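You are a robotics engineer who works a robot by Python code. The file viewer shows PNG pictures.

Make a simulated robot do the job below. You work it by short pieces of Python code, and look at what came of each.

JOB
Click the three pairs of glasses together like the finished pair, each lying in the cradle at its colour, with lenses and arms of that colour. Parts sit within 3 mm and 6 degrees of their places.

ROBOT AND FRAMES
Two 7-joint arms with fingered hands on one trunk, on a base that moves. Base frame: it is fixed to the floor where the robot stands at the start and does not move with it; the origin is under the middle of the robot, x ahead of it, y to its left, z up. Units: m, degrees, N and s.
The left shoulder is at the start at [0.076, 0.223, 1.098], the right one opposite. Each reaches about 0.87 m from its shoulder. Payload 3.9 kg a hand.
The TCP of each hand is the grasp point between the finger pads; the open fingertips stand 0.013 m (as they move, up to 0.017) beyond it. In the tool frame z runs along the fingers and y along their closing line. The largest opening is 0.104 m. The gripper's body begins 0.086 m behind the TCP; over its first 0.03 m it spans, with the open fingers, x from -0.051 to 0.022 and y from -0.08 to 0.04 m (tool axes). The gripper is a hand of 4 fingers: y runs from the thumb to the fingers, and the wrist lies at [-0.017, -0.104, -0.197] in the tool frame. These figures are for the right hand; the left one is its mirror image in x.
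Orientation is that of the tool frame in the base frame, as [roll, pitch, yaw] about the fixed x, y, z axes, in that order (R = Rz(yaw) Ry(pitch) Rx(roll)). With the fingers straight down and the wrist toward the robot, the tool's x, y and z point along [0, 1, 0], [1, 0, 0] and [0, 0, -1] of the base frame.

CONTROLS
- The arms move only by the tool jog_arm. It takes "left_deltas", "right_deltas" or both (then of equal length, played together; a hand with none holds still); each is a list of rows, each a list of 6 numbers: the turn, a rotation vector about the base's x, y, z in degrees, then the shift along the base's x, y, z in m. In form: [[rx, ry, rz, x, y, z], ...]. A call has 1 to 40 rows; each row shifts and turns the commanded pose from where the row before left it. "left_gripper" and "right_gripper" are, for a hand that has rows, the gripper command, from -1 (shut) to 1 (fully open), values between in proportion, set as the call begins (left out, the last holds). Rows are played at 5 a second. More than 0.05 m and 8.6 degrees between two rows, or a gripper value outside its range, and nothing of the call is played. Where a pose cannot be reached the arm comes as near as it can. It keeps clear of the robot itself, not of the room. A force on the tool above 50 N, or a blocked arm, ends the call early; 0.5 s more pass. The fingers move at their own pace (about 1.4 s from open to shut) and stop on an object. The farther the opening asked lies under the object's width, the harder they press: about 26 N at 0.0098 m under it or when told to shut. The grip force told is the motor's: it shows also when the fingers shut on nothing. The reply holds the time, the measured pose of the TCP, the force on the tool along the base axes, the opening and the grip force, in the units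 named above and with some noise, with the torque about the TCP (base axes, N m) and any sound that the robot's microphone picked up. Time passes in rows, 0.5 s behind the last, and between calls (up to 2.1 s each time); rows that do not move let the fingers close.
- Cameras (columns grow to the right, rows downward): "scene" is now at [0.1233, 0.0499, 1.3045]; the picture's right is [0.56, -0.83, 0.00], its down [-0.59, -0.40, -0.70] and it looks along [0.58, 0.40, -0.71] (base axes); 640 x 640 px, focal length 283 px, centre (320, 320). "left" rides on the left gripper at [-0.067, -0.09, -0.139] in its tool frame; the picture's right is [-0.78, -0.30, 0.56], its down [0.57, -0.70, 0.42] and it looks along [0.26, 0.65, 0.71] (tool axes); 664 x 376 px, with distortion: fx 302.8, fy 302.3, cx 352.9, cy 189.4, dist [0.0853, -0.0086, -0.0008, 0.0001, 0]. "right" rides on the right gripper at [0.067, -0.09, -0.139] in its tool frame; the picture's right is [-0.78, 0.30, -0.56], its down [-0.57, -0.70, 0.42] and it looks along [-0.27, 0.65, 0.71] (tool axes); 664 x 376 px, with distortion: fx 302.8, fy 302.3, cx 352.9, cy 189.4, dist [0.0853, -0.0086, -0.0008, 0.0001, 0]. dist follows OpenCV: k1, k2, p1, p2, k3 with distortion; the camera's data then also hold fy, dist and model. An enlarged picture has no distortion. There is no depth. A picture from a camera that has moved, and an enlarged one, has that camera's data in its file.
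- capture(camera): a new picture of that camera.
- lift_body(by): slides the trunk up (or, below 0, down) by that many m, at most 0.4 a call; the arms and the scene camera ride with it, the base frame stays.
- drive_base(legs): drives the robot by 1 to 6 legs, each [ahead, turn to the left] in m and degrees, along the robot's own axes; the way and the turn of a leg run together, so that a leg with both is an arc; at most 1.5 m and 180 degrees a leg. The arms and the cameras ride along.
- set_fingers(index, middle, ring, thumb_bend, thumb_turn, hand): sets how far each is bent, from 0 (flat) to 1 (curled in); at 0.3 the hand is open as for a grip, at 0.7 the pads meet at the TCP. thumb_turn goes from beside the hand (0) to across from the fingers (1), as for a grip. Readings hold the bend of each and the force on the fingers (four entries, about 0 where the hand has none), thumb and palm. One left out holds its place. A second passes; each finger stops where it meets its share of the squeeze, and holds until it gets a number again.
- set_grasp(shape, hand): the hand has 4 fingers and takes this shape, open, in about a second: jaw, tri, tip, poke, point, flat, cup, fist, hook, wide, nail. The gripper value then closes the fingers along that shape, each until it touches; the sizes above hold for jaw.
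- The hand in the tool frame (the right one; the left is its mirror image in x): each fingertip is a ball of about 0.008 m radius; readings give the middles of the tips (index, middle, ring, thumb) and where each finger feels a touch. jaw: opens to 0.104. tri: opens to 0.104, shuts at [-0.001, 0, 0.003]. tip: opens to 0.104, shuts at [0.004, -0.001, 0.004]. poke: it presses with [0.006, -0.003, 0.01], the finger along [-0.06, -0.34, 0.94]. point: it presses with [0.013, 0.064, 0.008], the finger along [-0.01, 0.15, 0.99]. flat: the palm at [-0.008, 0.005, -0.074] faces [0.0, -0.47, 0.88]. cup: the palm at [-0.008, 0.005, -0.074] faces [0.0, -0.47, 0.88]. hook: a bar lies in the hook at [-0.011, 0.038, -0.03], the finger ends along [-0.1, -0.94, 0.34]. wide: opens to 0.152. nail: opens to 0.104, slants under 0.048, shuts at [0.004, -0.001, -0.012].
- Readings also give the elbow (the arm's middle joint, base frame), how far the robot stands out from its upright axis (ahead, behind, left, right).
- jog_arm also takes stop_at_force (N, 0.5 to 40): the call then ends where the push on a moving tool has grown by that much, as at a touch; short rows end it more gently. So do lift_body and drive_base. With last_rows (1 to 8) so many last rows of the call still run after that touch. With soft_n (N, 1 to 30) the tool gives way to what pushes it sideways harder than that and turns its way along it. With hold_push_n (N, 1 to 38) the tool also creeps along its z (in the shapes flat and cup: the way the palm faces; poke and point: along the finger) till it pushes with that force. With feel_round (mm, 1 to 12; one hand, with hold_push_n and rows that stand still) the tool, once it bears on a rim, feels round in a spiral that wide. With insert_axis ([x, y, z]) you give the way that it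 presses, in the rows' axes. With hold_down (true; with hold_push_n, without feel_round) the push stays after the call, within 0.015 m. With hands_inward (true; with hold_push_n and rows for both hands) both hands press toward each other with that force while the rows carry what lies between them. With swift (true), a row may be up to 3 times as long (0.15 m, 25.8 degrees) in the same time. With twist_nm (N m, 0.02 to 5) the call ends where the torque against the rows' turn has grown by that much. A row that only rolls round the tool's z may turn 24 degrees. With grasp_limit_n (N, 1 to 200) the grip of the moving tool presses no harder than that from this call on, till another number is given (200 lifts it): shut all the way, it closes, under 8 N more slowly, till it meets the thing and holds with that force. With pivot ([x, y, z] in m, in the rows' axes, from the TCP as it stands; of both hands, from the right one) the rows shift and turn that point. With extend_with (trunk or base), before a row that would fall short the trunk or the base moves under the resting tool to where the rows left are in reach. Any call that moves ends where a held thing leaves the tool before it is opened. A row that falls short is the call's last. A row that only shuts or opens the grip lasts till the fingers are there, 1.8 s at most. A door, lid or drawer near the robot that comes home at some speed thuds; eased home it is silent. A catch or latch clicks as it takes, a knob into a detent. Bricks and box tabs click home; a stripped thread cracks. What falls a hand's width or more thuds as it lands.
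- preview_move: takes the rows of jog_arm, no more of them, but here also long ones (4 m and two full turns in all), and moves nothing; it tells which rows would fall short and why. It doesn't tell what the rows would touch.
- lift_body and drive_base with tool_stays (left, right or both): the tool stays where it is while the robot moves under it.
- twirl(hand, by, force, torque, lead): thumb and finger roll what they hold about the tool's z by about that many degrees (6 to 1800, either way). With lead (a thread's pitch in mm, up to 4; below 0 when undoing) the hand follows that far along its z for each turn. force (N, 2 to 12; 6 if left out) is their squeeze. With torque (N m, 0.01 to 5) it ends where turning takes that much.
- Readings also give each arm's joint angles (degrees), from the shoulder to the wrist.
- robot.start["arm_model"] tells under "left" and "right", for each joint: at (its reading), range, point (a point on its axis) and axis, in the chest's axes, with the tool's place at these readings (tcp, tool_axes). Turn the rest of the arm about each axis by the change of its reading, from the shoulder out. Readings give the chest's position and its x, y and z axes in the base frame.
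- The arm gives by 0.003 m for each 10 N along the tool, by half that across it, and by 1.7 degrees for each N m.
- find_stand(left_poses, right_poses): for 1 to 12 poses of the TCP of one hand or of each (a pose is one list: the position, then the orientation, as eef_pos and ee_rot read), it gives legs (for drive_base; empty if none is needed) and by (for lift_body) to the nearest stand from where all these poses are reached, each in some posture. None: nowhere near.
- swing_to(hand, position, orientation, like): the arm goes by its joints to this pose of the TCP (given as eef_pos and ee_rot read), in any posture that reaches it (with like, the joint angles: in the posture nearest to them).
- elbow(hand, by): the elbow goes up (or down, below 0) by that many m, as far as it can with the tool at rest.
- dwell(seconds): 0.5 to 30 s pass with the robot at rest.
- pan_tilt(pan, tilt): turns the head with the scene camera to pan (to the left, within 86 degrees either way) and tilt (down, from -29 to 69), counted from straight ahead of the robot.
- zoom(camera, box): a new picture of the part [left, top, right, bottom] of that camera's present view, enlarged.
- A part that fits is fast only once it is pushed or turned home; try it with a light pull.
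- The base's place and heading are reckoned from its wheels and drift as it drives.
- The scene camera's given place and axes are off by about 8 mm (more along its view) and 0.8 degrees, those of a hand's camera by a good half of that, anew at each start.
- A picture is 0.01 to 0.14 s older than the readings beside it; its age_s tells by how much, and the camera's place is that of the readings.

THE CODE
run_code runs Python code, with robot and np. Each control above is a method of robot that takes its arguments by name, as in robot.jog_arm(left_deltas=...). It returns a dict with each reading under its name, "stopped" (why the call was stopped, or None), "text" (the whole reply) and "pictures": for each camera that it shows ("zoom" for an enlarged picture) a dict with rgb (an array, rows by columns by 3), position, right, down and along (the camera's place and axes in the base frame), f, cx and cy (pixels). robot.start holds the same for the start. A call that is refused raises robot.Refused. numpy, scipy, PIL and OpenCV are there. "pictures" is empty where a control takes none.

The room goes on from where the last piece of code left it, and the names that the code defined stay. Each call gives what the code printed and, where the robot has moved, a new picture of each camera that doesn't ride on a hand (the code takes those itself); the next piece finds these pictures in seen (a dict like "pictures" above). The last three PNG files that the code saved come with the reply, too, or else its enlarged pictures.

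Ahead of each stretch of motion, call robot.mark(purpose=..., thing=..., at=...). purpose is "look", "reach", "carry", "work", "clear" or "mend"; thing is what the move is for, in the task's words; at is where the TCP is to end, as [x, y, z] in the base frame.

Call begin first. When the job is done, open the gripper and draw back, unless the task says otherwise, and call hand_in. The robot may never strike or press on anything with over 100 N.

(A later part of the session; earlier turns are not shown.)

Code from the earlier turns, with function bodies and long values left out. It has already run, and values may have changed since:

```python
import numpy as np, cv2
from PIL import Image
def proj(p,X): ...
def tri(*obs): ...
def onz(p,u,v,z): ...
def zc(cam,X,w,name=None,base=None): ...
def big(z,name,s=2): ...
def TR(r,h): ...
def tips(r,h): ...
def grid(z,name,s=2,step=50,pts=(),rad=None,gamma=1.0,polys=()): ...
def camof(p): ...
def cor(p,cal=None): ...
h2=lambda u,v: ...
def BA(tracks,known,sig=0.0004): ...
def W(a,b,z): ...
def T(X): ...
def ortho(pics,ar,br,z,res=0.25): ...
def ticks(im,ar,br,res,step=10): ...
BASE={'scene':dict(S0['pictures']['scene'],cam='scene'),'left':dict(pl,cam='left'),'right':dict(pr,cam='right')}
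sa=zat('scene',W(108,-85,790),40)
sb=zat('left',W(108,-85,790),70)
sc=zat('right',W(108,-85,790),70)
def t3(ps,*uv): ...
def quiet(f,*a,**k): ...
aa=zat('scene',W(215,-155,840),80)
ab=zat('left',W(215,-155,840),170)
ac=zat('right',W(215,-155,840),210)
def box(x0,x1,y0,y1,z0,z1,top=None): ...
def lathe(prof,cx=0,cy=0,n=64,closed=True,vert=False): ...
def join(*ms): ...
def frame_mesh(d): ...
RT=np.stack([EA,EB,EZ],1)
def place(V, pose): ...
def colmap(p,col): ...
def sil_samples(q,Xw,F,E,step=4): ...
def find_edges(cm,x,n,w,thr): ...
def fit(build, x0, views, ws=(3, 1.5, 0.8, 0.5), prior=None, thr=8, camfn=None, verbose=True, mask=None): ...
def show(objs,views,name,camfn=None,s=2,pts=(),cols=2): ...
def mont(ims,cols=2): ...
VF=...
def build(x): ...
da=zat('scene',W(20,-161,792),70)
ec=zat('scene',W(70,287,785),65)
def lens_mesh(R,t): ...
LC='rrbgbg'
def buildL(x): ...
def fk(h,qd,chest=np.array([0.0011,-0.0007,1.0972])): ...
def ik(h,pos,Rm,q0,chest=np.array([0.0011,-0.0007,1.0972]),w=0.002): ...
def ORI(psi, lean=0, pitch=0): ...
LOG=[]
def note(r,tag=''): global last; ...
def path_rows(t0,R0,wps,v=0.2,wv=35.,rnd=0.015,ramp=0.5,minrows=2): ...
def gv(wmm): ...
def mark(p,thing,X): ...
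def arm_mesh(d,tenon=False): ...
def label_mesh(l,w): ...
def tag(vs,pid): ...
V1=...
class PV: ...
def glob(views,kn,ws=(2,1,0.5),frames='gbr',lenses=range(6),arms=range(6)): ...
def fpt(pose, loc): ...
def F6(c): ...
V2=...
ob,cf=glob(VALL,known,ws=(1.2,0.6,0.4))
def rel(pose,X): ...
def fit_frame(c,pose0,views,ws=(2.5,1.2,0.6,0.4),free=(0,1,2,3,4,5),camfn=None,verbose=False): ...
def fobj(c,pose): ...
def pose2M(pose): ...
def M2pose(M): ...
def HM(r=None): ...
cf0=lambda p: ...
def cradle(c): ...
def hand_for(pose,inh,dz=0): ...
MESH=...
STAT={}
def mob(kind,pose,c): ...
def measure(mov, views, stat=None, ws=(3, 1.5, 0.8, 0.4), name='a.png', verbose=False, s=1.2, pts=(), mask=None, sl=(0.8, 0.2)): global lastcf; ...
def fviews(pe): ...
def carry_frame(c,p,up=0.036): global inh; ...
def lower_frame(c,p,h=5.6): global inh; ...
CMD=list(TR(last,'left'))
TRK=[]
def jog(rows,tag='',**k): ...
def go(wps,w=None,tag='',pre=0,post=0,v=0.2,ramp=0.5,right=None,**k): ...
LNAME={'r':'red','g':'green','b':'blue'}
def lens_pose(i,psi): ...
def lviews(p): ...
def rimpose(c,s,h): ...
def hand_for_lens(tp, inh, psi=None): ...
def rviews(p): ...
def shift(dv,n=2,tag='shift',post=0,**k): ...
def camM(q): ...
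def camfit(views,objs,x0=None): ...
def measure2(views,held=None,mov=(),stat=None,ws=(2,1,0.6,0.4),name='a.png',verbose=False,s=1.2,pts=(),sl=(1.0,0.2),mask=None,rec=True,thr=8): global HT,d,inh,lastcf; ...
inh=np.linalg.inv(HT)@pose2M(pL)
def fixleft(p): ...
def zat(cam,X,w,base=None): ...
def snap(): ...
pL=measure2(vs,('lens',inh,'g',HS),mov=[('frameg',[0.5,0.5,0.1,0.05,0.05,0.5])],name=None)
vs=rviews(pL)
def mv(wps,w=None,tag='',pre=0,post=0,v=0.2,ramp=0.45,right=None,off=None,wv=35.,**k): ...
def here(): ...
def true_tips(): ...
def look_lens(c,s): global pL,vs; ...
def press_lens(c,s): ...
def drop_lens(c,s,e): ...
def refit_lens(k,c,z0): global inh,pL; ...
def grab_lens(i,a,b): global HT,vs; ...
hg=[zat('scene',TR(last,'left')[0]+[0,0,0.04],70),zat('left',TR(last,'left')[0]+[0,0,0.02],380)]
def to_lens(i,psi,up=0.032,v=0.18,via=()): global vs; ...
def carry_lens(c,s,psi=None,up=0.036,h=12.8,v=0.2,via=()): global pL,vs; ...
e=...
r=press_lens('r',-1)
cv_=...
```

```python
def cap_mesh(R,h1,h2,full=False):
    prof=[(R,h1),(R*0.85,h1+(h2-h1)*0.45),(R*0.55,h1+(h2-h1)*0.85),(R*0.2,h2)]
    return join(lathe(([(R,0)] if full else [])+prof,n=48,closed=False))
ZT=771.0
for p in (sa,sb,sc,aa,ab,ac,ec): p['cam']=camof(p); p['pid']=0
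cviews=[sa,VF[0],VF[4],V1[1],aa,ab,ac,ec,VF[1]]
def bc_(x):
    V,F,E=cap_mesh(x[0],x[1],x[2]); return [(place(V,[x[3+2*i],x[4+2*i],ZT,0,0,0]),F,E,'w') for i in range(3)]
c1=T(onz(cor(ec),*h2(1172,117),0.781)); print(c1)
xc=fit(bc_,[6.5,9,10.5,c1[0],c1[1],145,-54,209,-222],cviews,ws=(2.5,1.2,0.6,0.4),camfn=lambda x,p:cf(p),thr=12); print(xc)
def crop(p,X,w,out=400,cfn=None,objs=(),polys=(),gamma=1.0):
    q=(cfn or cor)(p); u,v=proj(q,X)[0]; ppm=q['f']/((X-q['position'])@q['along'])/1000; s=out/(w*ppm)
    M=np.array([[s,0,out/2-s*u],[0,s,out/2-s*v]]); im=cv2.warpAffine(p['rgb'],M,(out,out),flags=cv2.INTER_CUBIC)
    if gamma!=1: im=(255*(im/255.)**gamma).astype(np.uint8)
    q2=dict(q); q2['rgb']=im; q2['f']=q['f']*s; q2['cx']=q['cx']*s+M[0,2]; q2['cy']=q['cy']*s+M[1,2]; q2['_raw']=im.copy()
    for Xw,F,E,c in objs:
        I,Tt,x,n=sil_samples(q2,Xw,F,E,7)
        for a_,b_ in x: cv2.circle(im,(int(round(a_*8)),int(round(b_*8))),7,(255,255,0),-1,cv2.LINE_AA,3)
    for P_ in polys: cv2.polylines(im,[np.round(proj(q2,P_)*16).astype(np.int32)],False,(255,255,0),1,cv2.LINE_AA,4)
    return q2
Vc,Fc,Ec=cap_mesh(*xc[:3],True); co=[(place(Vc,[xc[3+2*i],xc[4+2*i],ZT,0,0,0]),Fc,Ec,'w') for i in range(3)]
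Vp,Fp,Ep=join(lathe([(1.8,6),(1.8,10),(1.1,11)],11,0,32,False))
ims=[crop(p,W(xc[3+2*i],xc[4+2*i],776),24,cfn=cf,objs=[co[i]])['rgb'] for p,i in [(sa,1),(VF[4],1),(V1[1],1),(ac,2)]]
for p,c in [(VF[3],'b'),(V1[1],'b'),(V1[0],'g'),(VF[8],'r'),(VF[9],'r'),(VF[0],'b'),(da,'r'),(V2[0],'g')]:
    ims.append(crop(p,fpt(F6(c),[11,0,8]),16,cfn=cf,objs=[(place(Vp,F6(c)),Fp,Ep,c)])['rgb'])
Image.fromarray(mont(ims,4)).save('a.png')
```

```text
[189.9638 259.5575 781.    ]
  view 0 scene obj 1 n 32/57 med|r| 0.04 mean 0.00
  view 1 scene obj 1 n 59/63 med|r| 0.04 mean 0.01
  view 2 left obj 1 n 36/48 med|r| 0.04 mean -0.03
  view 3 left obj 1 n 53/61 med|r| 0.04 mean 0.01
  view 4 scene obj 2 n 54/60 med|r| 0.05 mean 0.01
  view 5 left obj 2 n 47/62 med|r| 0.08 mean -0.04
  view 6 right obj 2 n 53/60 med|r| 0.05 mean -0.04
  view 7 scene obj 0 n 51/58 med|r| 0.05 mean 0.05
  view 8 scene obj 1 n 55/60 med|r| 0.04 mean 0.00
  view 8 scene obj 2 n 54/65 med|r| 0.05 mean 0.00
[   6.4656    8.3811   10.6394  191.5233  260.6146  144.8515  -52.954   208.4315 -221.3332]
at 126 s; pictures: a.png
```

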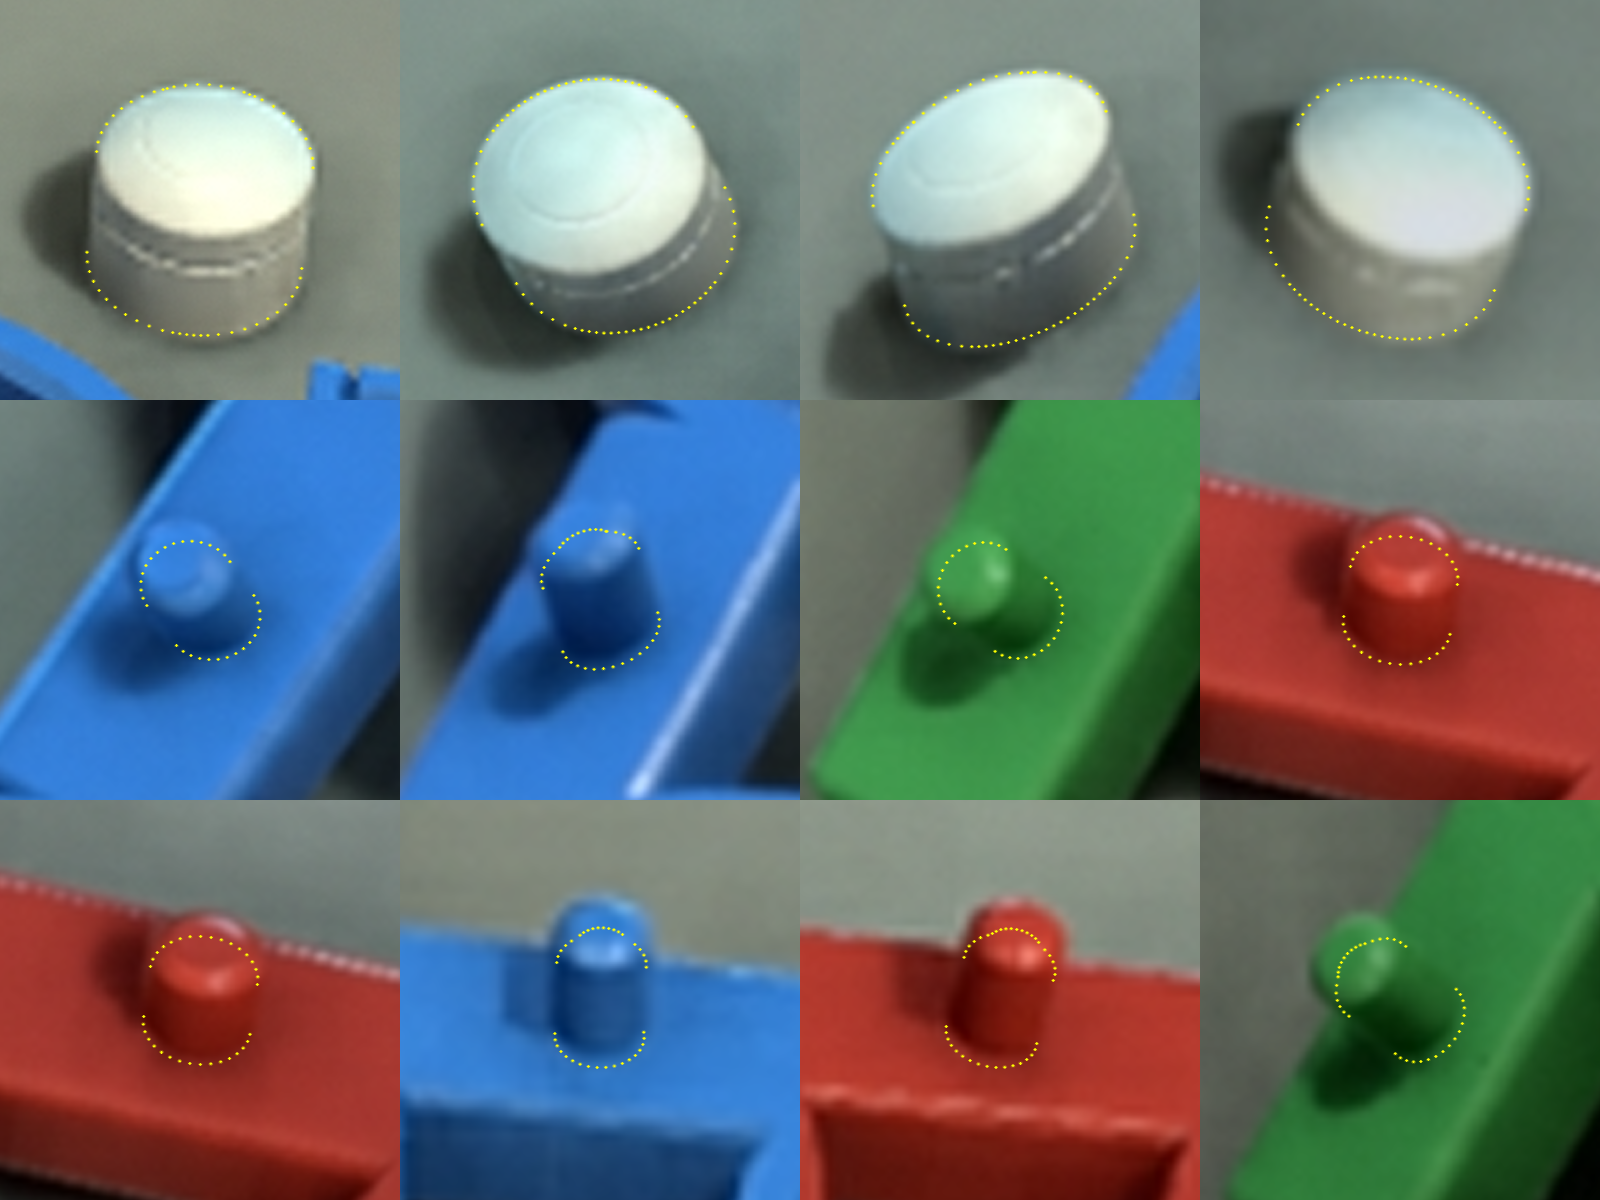

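```python
Vp,Fp,Ep=join(lathe([(2.0,6),(2.0,10.5),(1.2,11.5)],12,0,32,False)); ims=[]
for p,c in [(VF[3],'b'),(V1[1],'b'),(V1[0],'g'),(VF[8],'r'),(VF[9],'r'),(VF[0],'b'),(da,'r'),(V2[0],'g')]:
    ims.append(crop(p,fpt(F6(c),[11,0,8]),16,cfn=cf,objs=[(place(Vp,F6(c)),Fp,Ep,c)])['rgb'])
Image.fromarray(mont(ims,4)).save('a.png')
big(zat('scene',W(430,-163,820),25),'b.png',1.5)
```

```text
at 126 s; pictures: a.png, b.png
```

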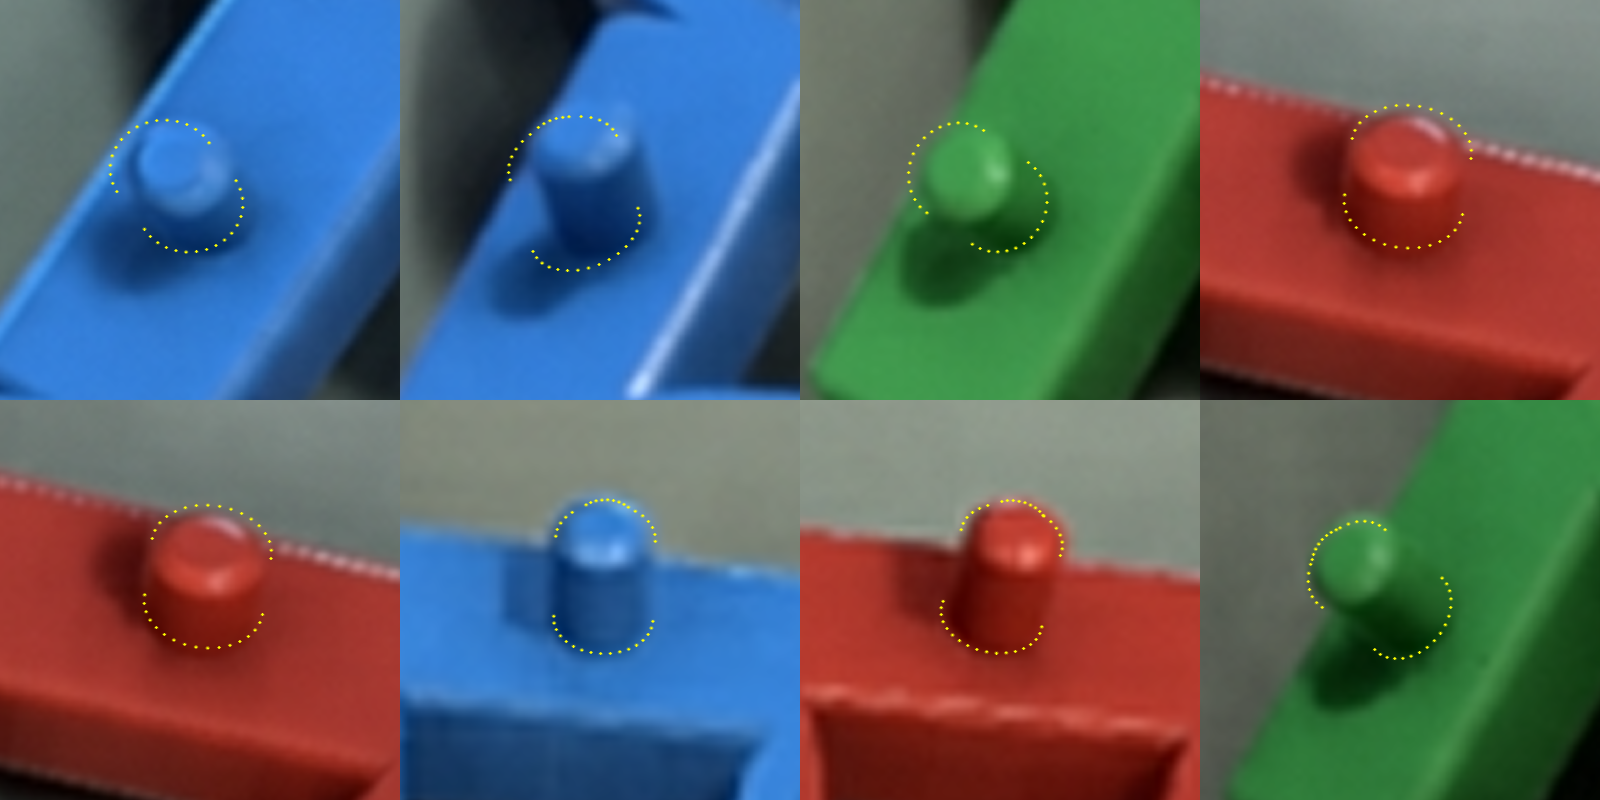

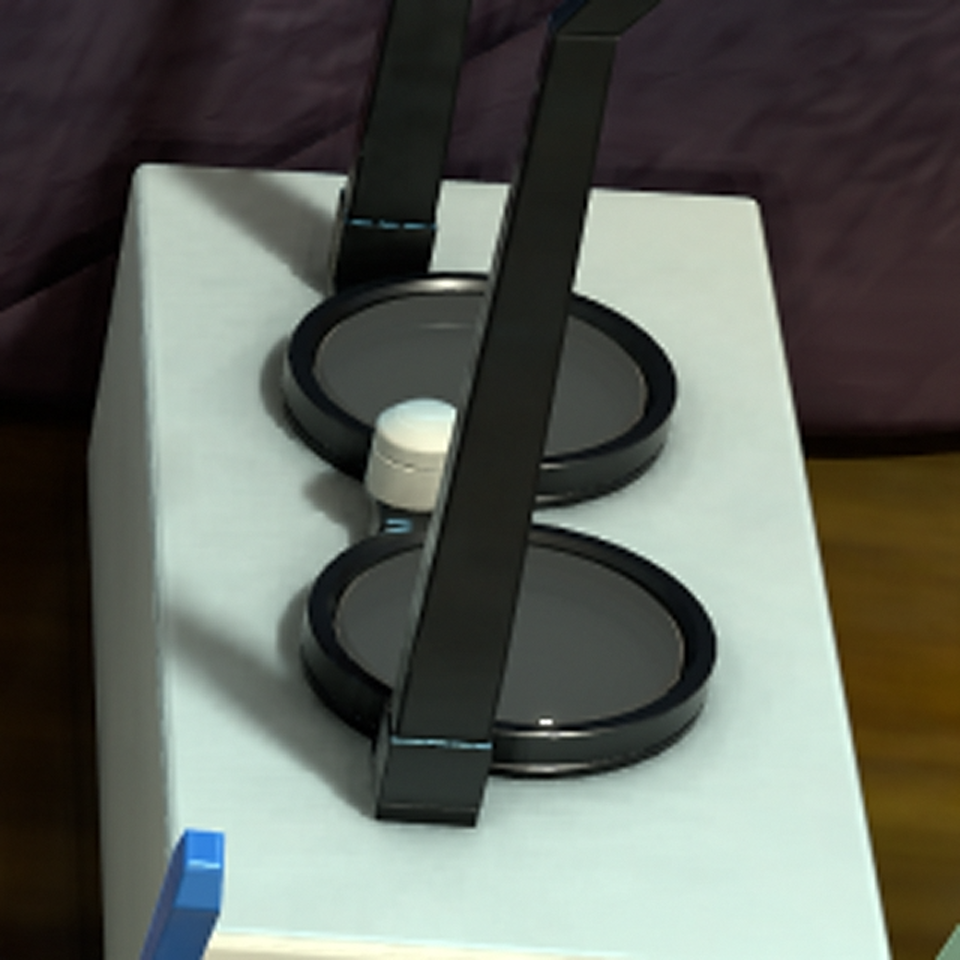

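```python
PIN=np.array([11.1,0,0]); CAPD=xc[:3].copy(); MESH['cap']=cap_mesh(*CAPD); MESH['capF']=cap_mesh(*CAPD,True)
for i in range(3): STAT['cap%d'%i]=('cap',np.array([xc[3+2*i],xc[4+2*i],ZT,0,0,0]),'w')
t=TR(last,'left')[0]; mark('clear','red lens',t+[0,0,0.035])
r=mv([(t+[0,0,0.035],None)],tag='rise',v=0.1,ramp=0.3)
p=STAT['cap0'][1]; Rg=ORI(8); X=W(p[0],p[1],ZT+30)-Rg@np.array([-0.004,-0.001,0.0]); mark('reach','white nose cap',X-[0,0,0.028])
r=note(robot.set_grasp(shape='nail',hand='left'),'nail'); print(r['left_fingertips'])
r=mv([(X+[0,0,0.022],Rg),(X,Rg,0.07)],w=24,tag='over cap',v=0.13,post=1,grasp_limit_n=200); print(r['left_fingertips'],r['left_bend'])
snap(); tp=tips(r,'left')[[0,3]]
a=zat('scene',tp.mean(0)+[0,0,0.005],45); grid(cor(a),'a.png',pts=tp,rad=0.0075,gamma=0.7,s=1.8)
b=zat('left',tp.mean(0)-[0,0,0.005],220); grid(cor(b),'b.png',pts=tp,rad=0.0075,gamma=0.7)
```

```text
rise[4] t=126.9 stop: None | tcp [ 17.9 131.9 837.3] [179.2, -0.3, 96.5] F [0.0, -0.1, 0.0] w 0.1 grip 15.0 ff [0.0, 0.0, 0.0, 0.1, 0.0, 0.1]
    {"left joints allow a turn about the tool's z of": [220.0, -60.0]}
    meas-cmd [ 1.63 -0.54 -0.9 ]
    read-target [ 0.43  0.46 -0.7 ] elbow [-367.  319.  896.] chest z 1.0968 [-21.4, 41.1, 17.4, 138.0, 36.9, -79.6, 20.7]
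nail t=127.8 stop: None | tcp [ 17.9 132.  837. ] [179.2, -0.3, 96.5] F [0.1, -0.4, 0.6] w 93.9 grip 0.1 ff [0.0, 0.0, 0.0, 0.0, 0.0, 0.0]
[[-0.0126, 0.0537, 0.0045], [0.0109, -0.0024, -0.0469], [0.0299, -0.0068, -0.0558], [-0.0002, -0.0562, 0.0018]]
over cap[14] t=130.9 stop: None | tcp [193.2 264.  799.6] [179.8, 0.1, 106.5] F [-0.1, 0.3, -0.5] w 23.5 grip 0.0 ff [0.1, 0.0, 0.0, 0.0, 0.0, 0.0]
    {"left joints allow a turn about the tool's z of": [80.0, -140.0]}
    meas-cmd [ 1.38 -1.47 -1.6 ]
    read-target [ 0.18 -0.47 -1.4 ] elbow [-251.  302.  919.] chest z 1.0968 [2.1, 50.7, 16.0, 91.1, 44.5, -68.1, 7.9]
[[-0.0095, 0.0188, -0.011], [0.0114, -0.003, -0.0461], [0.0306, -0.0067, -0.0538], [-0.0015, -0.0212, -0.0133]] [0.72, 0.93, 0.95, 0.5, 1.0]
at 131 s; pictures: scene, a.png, b.png
```

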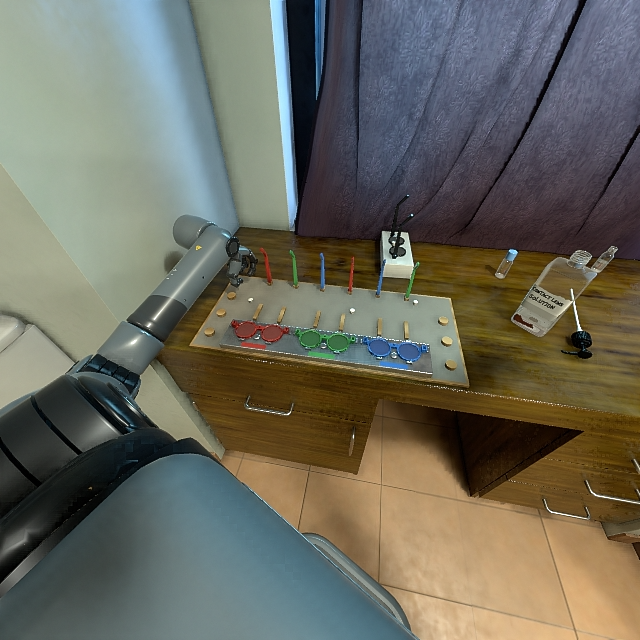

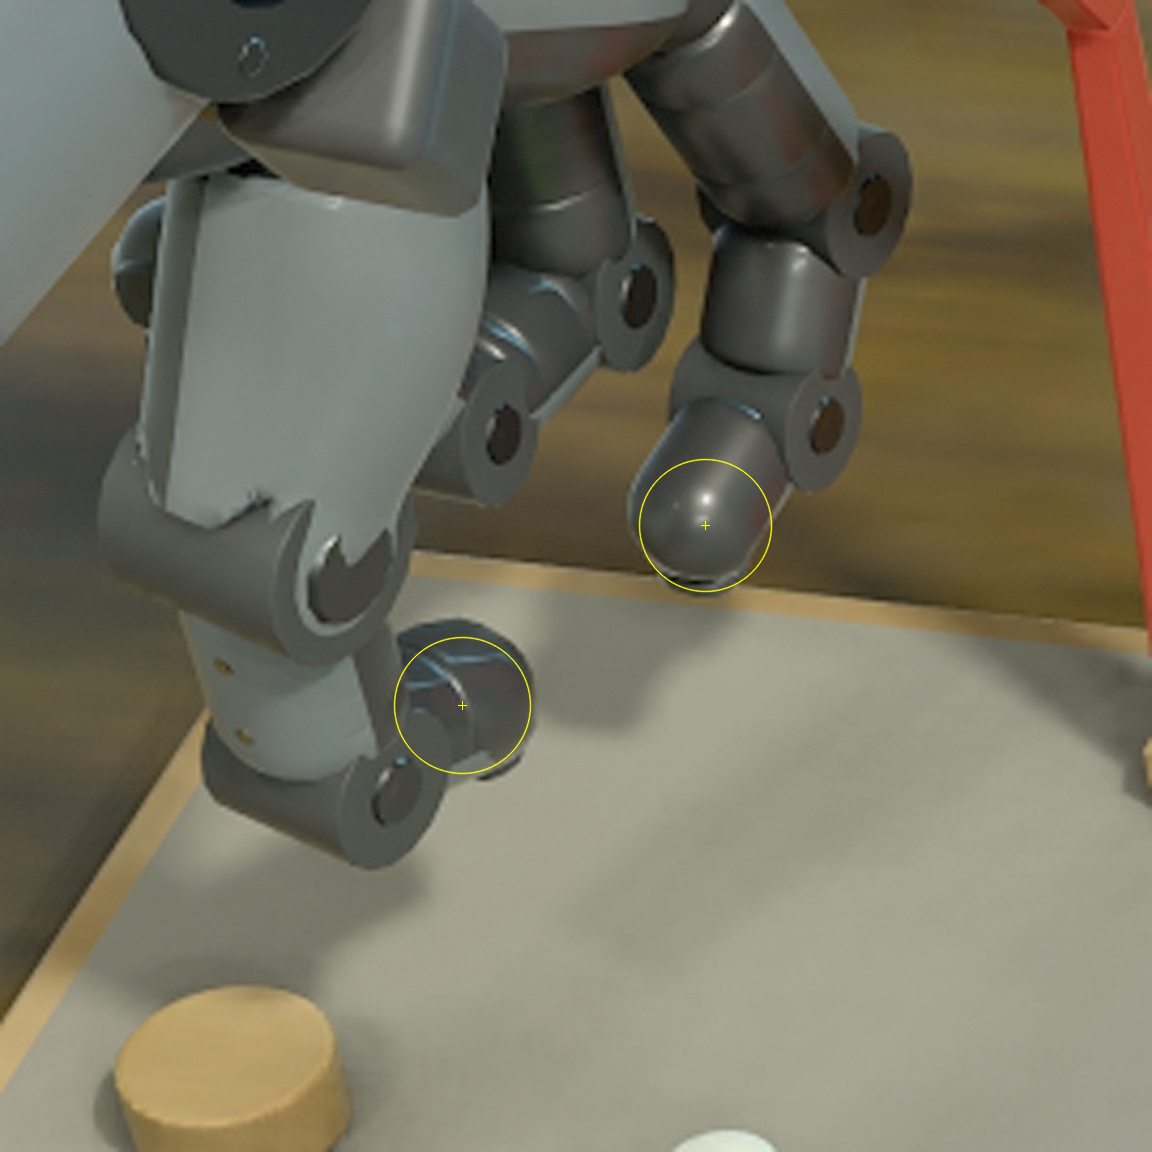

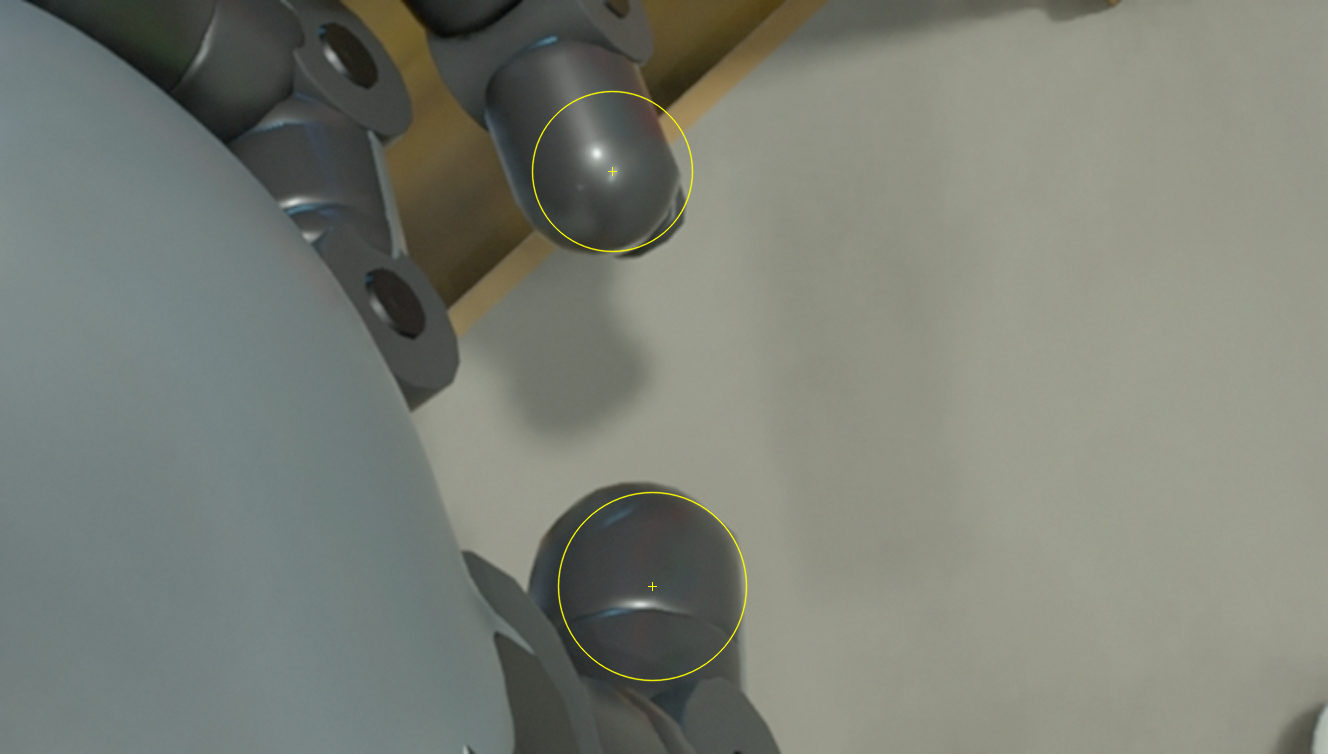

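```python
def cviews_(p):
    X=fpt(p,[0,0,8]); return [zat('left',X,130),zat('left',X+0.02*TR(last,'left')[1]@np.array([-1,0,0]),480),zat('scene',X,40)]
vs=cviews_(STAT['cap0'][1]); measure2(vs,mov=[('cap0',[1,1,0.05,0.01,0.01,0.01])])
NP=np.array([-0.0038,-0.0013,-0.002])
def cap_err(k): return T(HT[:3,3]+HT[:3,:3]@NP)-STAT[k][1][:3]
e=cap_err('cap0'); print('pinch - cap',e)
rows=path_rows(CMD[0],CMD[1],[(CMD[0]-RT@(e-[0,0,4.0])/1000,None)],v=0.04,ramp=0.3)
r=jog(rows,'down'); snap(); vs=cviews_(STAT['cap0'][1]); measure2(vs,mov=[('cap0',[1,1,0.05,0.01,0.01,0.01])],pts=tips(r,'left')[[0,3]]); print('pinch - cap',cap_err('cap0'))
```

```text
true-read [-0.15 -0.34 -0.08] true-cam [-0.15 -0.34 -0.08] true-cmd [ 1.23 -1.81 -1.68] rot [-0.13 -0.17  0.17]
cap0 [191.52 260.61 771.     0.     0.     0.  ] moved [0. 0. 0. 0. 0. 0.]
pinch - cap [-0.2377 -0.5746 30.5242]
down[5] t=132.2 stop: None | tcp [194.  265.2 772.8] [179.9, 0.1, 106.5] F [0.1, 0.0, 0.2] w 23.5 grip 0.0 ff [0.1, 0.0, 0.0, 0.0, 0.0, 0.0]
    {"left joints allow a turn about the tool's z of": [70.0, -130.0]}
    meas-cmd [ 1.9  -0.85 -1.88]
true-read [ 0.73 -0.69 -0.3 ] true-cam [ 0.73 -0.69 -0.3 ] true-cmd [ 2.62 -1.55 -2.18] rot [-0.14 -0.1   0.13]
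cap0 [191.36 261.62 771.    -0.    -0.    -0.  ] moved [-0.16  1.01  0.   -0.   -0.   -0.  ]
pinch - cap [ 1.5573 -0.7429  3.5002]
at 132 s; pictures: scene, a.png
```

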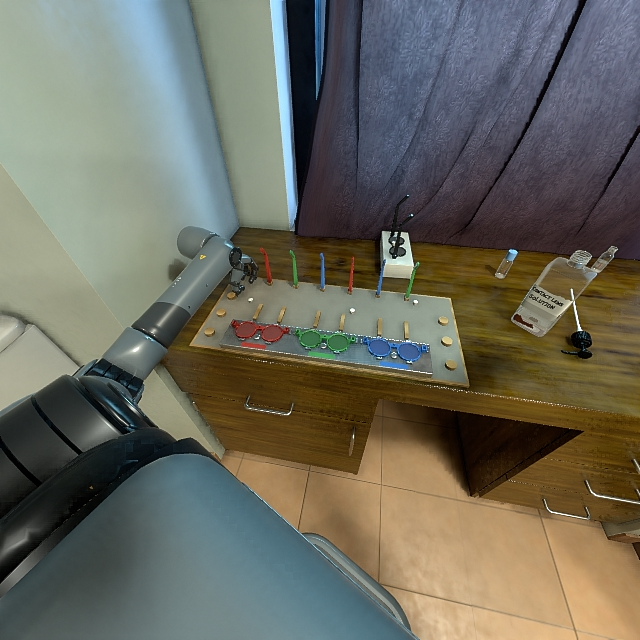

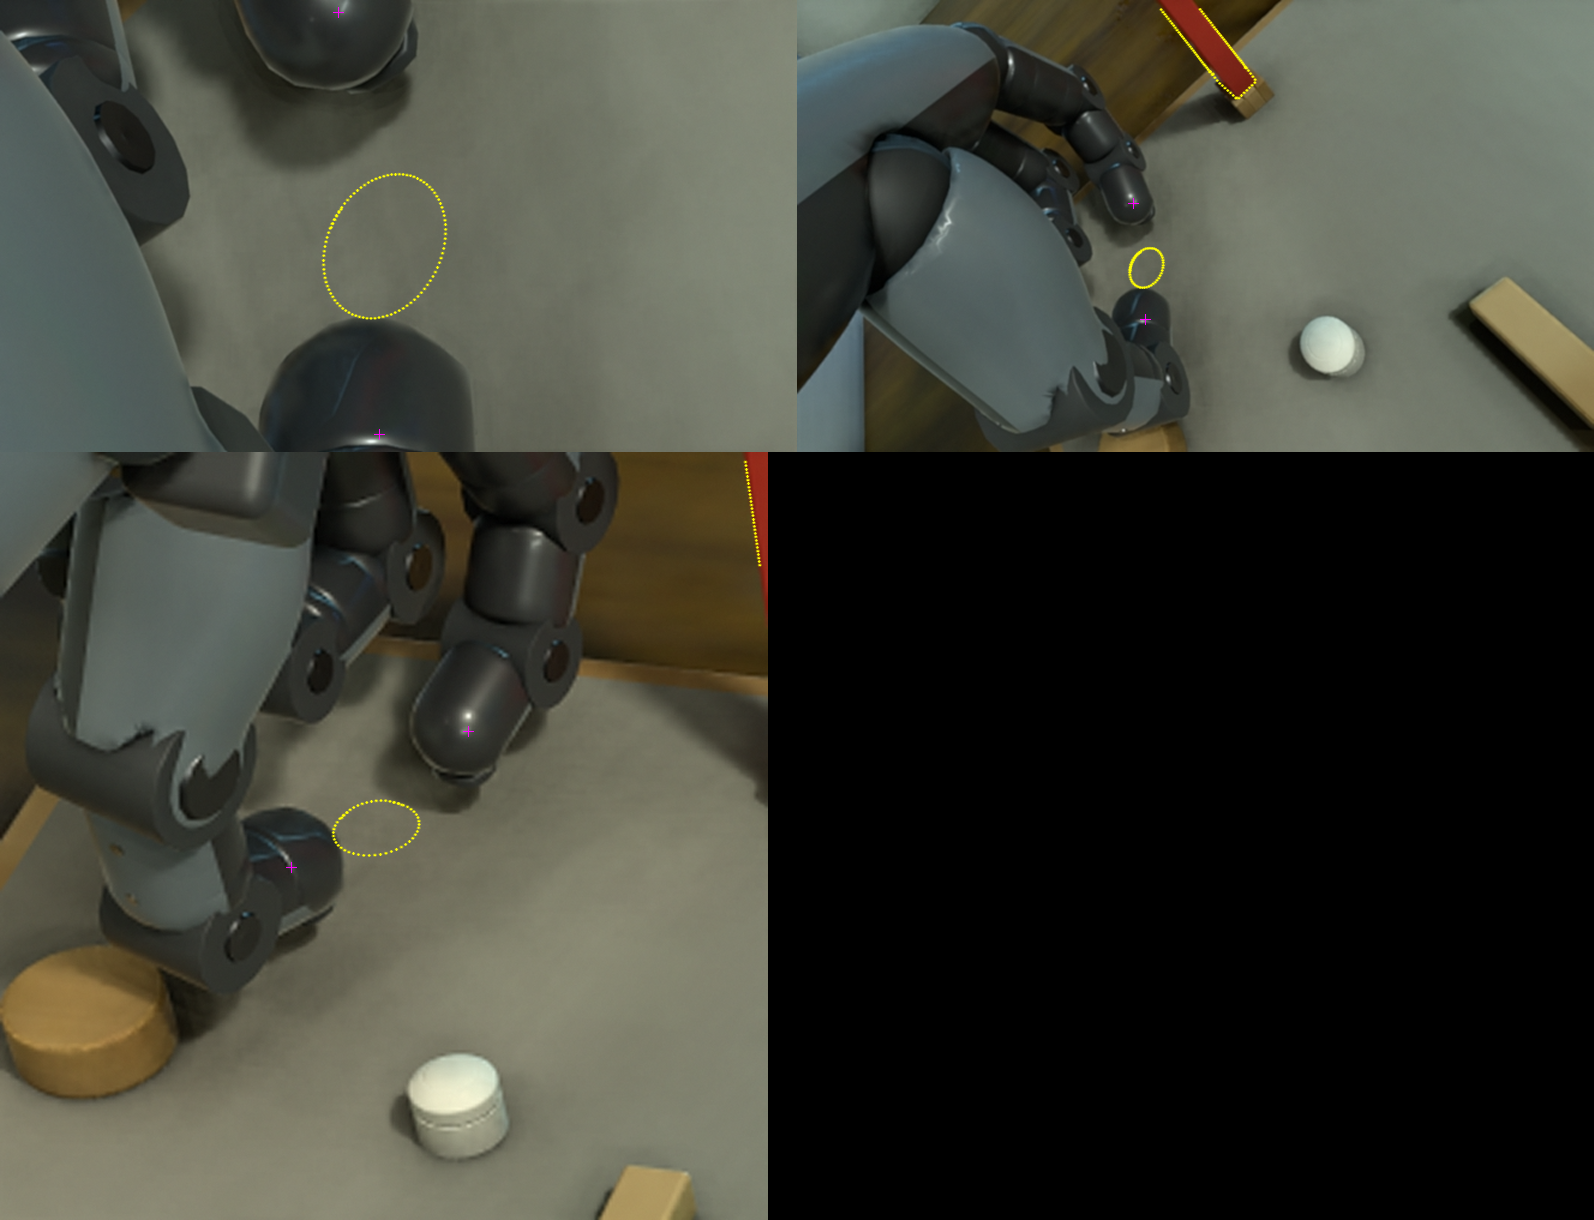

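```python
import inspect
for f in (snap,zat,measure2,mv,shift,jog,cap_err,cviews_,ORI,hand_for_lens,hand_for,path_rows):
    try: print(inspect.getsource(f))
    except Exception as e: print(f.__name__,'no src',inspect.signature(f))
snap()
z=zat('scene',W(170,230,781),120)
print(type(z), z.keys() if hasattr(z,'keys') else None)
```

```text
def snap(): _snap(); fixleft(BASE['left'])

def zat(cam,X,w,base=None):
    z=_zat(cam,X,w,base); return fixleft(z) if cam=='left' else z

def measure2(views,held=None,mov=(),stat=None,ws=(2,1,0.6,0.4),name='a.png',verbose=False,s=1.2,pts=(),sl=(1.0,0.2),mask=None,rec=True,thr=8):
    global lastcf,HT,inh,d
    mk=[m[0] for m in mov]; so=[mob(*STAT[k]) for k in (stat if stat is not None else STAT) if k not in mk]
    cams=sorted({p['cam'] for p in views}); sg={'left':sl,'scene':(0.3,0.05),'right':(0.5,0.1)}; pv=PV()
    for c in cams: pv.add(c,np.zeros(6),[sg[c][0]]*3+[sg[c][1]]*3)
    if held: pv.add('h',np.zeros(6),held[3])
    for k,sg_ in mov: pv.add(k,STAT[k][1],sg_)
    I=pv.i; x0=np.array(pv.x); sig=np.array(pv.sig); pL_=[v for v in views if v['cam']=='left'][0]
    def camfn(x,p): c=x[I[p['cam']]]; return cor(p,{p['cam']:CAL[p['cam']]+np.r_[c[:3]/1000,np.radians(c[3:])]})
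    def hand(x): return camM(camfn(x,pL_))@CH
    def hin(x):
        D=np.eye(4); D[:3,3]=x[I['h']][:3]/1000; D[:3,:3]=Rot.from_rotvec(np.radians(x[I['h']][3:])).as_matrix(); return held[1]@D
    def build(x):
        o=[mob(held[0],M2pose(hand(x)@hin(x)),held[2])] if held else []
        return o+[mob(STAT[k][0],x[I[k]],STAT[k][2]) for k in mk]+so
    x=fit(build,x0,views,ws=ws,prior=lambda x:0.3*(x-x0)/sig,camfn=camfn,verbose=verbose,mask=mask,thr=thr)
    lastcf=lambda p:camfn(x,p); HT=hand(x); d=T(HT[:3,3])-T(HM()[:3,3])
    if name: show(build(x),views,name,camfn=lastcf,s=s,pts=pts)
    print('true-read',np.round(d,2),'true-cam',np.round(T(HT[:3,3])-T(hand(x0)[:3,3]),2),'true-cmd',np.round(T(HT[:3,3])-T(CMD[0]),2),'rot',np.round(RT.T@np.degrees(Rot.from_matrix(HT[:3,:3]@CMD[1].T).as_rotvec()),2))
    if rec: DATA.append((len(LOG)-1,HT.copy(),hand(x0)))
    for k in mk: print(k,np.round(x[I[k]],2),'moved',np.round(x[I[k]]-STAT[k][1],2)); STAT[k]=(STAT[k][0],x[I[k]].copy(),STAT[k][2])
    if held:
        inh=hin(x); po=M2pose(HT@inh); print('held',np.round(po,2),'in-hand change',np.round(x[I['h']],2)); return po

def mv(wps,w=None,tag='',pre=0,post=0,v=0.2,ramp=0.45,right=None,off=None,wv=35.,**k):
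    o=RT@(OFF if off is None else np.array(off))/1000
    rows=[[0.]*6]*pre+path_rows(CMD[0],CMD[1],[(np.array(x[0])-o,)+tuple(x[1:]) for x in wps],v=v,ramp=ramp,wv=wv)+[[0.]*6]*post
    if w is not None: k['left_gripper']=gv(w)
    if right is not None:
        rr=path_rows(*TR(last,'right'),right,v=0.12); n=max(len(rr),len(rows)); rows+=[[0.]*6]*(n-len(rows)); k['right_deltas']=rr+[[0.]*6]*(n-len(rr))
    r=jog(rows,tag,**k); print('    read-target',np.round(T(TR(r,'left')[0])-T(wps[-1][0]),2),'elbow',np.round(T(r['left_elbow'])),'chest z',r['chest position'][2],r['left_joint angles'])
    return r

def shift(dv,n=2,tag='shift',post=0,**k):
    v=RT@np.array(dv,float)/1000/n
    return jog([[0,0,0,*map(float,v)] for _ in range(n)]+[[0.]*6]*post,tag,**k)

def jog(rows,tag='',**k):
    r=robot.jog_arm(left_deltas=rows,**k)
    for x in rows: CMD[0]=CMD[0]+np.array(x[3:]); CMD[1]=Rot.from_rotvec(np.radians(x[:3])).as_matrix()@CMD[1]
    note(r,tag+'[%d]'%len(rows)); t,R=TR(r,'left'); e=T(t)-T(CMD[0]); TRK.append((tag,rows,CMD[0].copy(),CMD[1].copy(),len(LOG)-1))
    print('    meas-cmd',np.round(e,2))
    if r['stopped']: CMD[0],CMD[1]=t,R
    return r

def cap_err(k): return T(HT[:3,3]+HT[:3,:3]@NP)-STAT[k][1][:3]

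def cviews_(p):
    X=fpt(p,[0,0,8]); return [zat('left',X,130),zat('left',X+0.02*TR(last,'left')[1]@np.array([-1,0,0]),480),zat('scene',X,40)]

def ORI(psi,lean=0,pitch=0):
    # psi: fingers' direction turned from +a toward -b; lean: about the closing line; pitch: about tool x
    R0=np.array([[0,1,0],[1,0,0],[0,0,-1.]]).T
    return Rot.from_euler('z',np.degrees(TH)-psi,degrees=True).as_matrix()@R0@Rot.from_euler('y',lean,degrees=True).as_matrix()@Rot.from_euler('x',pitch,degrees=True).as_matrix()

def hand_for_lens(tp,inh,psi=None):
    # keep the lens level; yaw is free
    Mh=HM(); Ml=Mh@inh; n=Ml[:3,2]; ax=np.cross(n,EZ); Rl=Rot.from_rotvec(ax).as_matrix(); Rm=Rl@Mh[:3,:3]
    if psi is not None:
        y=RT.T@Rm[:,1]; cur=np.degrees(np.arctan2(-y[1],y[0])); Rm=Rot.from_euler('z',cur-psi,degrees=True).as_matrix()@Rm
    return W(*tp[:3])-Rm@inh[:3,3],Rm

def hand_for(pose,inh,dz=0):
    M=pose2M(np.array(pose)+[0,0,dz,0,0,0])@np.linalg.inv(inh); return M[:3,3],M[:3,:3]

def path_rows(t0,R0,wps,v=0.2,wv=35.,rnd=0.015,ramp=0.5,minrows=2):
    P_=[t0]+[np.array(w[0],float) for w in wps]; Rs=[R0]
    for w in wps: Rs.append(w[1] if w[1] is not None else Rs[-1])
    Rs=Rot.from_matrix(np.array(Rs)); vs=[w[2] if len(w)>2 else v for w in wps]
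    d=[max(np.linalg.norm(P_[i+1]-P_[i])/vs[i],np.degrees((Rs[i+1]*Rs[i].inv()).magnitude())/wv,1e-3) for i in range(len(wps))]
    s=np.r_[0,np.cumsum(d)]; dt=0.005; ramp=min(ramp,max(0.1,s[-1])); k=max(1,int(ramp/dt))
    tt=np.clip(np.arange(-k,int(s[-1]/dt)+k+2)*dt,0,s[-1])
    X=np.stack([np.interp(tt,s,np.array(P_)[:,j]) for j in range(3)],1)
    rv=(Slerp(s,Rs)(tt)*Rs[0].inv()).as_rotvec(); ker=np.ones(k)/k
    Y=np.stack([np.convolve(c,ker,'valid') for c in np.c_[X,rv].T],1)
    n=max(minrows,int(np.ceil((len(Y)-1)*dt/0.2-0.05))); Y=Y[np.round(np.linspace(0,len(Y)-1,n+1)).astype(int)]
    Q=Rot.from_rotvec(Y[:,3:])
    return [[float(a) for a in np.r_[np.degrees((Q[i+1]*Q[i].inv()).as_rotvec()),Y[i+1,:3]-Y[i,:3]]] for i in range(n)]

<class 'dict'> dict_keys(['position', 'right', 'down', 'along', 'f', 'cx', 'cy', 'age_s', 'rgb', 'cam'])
at 132 s; pictures: 508_zoom.png
```

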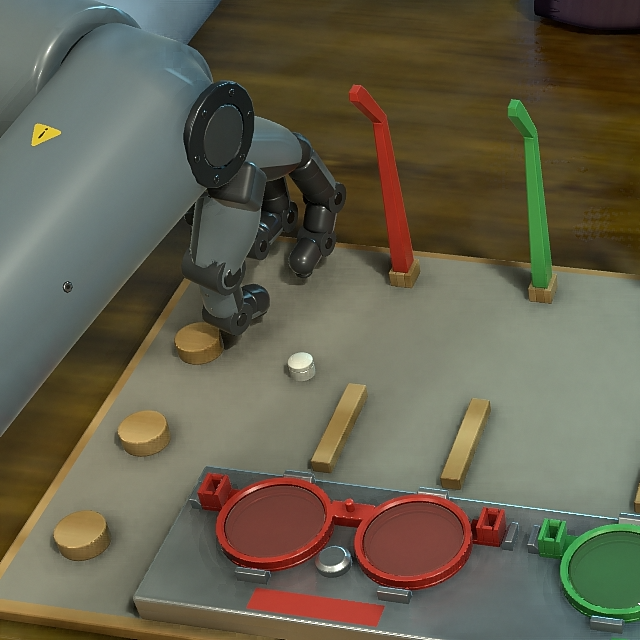

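```python
print(onz(cor(z),301,361,0.781), T(onz(cor(z),301,361,0.781)))
Xc=onz(cor(z),301,361,0.781)
z1=zat('scene',Xc,22); z2=zat('scene',W(*STAT['cap1'][1][:2],781),22); z3=zat('left',Xc,120)
from PIL import Image
ims=[Image.fromarray(q['rgb']).resize((640,640 if q['cam']=='scene' else 362)) for q in (z1,z2,z3)]
M=Image.new('RGB',(1920,640)); [M.paste(im,(640*i,0)) for i,im in enumerate(ims)]; M.save('a.png')
Image.fromarray(BASE['left']['rgb']).save('b.png')
print(STAT['cap0'],STAT['cap1'])
```

```text
[0.4929 0.5444 0.781 ] [136.9192 228.6018 781.    ]
('cap', array([191.3636, 261.6233, 771.002 ,  -0.    ,  -0.    ,  -0.    ]), 'w') ('cap', array([144.8515, -52.954 , 771.    ,   0.    ,   0.    ,   0.    ]), 'w')
at 132 s; pictures: a.png, b.png
```

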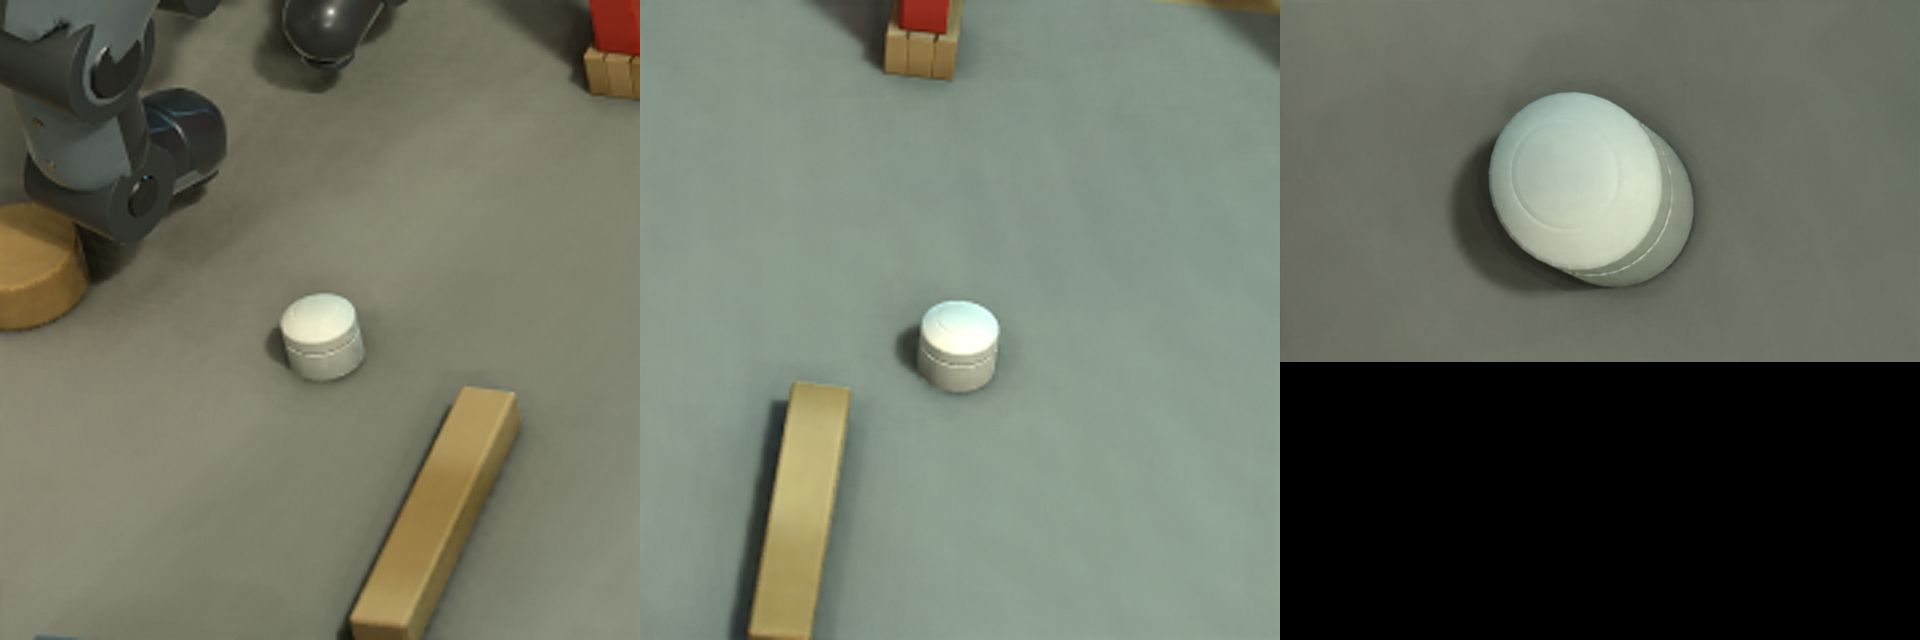

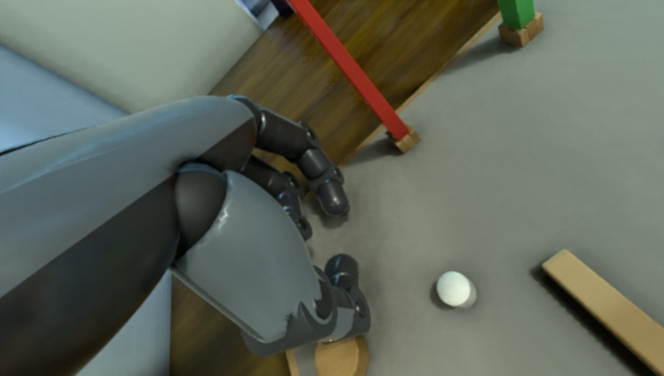

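```python
STAT['cap0']=('cap',np.array([137,228.6,771.,0,0,0]),'w')
measure2([zat('left',Xc,130),zat('left',W(180,200,790),500),zat('scene',Xc,40)],mov=[('cap0',[3,3,0.01,0.01,0.01,0.01])])
for t in TRK[-4:]:
    print(t[0],len(t[1]),np.round(T(t[2]),1))
tag,rows,p,R,i=TRK[-1]
for tag,rows,p,R,i in TRK[-2:]:
    P=p-np.cumsum(np.array(rows)[::-1,3:],0)[::-1]; print(tag); print(np.round([T(q) for q in P],0))
print([ (l[0] if isinstance(l,(tuple,list)) else l.get('tag')) for l in LOG[-5:]])
print(last['text'])
```

```text
true-read [1.27 0.13 1.06] true-cam [1.27 0.13 1.06] true-cmd [ 3.17 -0.72 -0.81] rot [-0.09 -0.22  0.21]
cap0 [138.19 229.88 771.    -0.     0.     0.  ] moved [ 1.19  1.28  0.   -0.    0.    0.  ]
press 9 [ 18.8 134.2 795.9]
rise 4 [ 16.2 132.5 838.2]
over cap 14 [191.9 265.4 801.2]
down 5 [192.1 266.  774.7]
over cap
[[ 16. 132. 838.]
 [ 20. 136. 838.]
 [ 33. 145. 837.]
 [ 52. 159. 835.]
 [ 71. 174. 833.]
 [ 91. 189. 832.]
 [111. 204. 830.]
 [130. 219. 828.]
 [150. 234. 827.]
 [170. 249. 825.]
 [185. 260. 821.]
 [191. 265. 812.]
 [192. 265. 804.]
 [192. 265. 801.]]
down
[[192. 265. 801.]
 [192. 265. 799.]
 [192. 266. 792.]
 [192. 266. 784.]
 [192. 266. 777.]]
['press[9]', 'rise[4]', 'nail', 'over cap[14]', 'down[5]']
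time: 132.2
left_eef_pos: [0.5299, 0.6012, 0.7728]
left_ee_rot: [179.9, 0.1, 106.5]
left_wrist_force: [0.1, 0.0, 0.2]
left_ft_torque: [0.0, 0.0, 0.03]
left_gripper_width: 0.0235
left_grip_force: 0.0
left_shape: nail
left_bend: [0.72, 0.93, 0.95, 0.5, 1.0]
left_finger forces: [0.1, 0.0, 0.0, 0.0, 0.0, 0.0]
left_fingertips: [[-0.0095, 0.0188, -0.011], [0.0114, -0.003, -0.0461], [0.0306, -0.0067, -0.0538], [-0.0015, -0.0212, -0.0133]]
left_joint angles: [1.8, 49.1, 14.7, 89.0, 43.4, -65.1, 6.9]
left_elbow: [0.1057, 0.4494, 0.916]
right_eef_pos: [0.564, -0.2002, 1.0671]
right_ee_rot: [-180.0, 0.0, 90.0]
right_wrist_force: [0.8, -0.9, -0.7]
right_ft_torque: [-0.02, 0.0, -0.01]
right_gripper_width: 0.1036
right_grip_force: 0.1
right_shape: jaw
right_bend: [0.3, 0.3, 0.3, 0.3, 0.98]
right_finger forces: [0.0, 0.0, 0.0, 0.0, 0.0, 0.1]
right_fingertips: [[0.0122, 0.0588, 0.0028], [-0.0113, 0.0599, 0.0041], [-0.036, 0.0598, -0.0004], [-0.0004, -0.0598, 0.0007]]
right_joint angles: [64.0, 76.3, -38.1, 123.5, 71.4, -87.9, 59.3]
right_elbow: [0.2476, -0.4612, 1.1335]
left joints allow a turn about the tool's z of: [70.0, -130.0]
trunk travel left (down, up): [-0.55, 0.39]
robot x, y, heading: [-0.0015, -0.0016, -0.0]
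stands out: [0.642, 0.235, 0.656, 0.533]
chest position: [0.0001, 0.0011, 1.0968]
chest axes: [[1.0, 0.0, -0.0001], [0.0, 1.0, -0.0001], [0.0001, 0.0001, 1.0]]
head pan, tilt: [34.3, 45.3]
at 132 s; pictures: a.png
```

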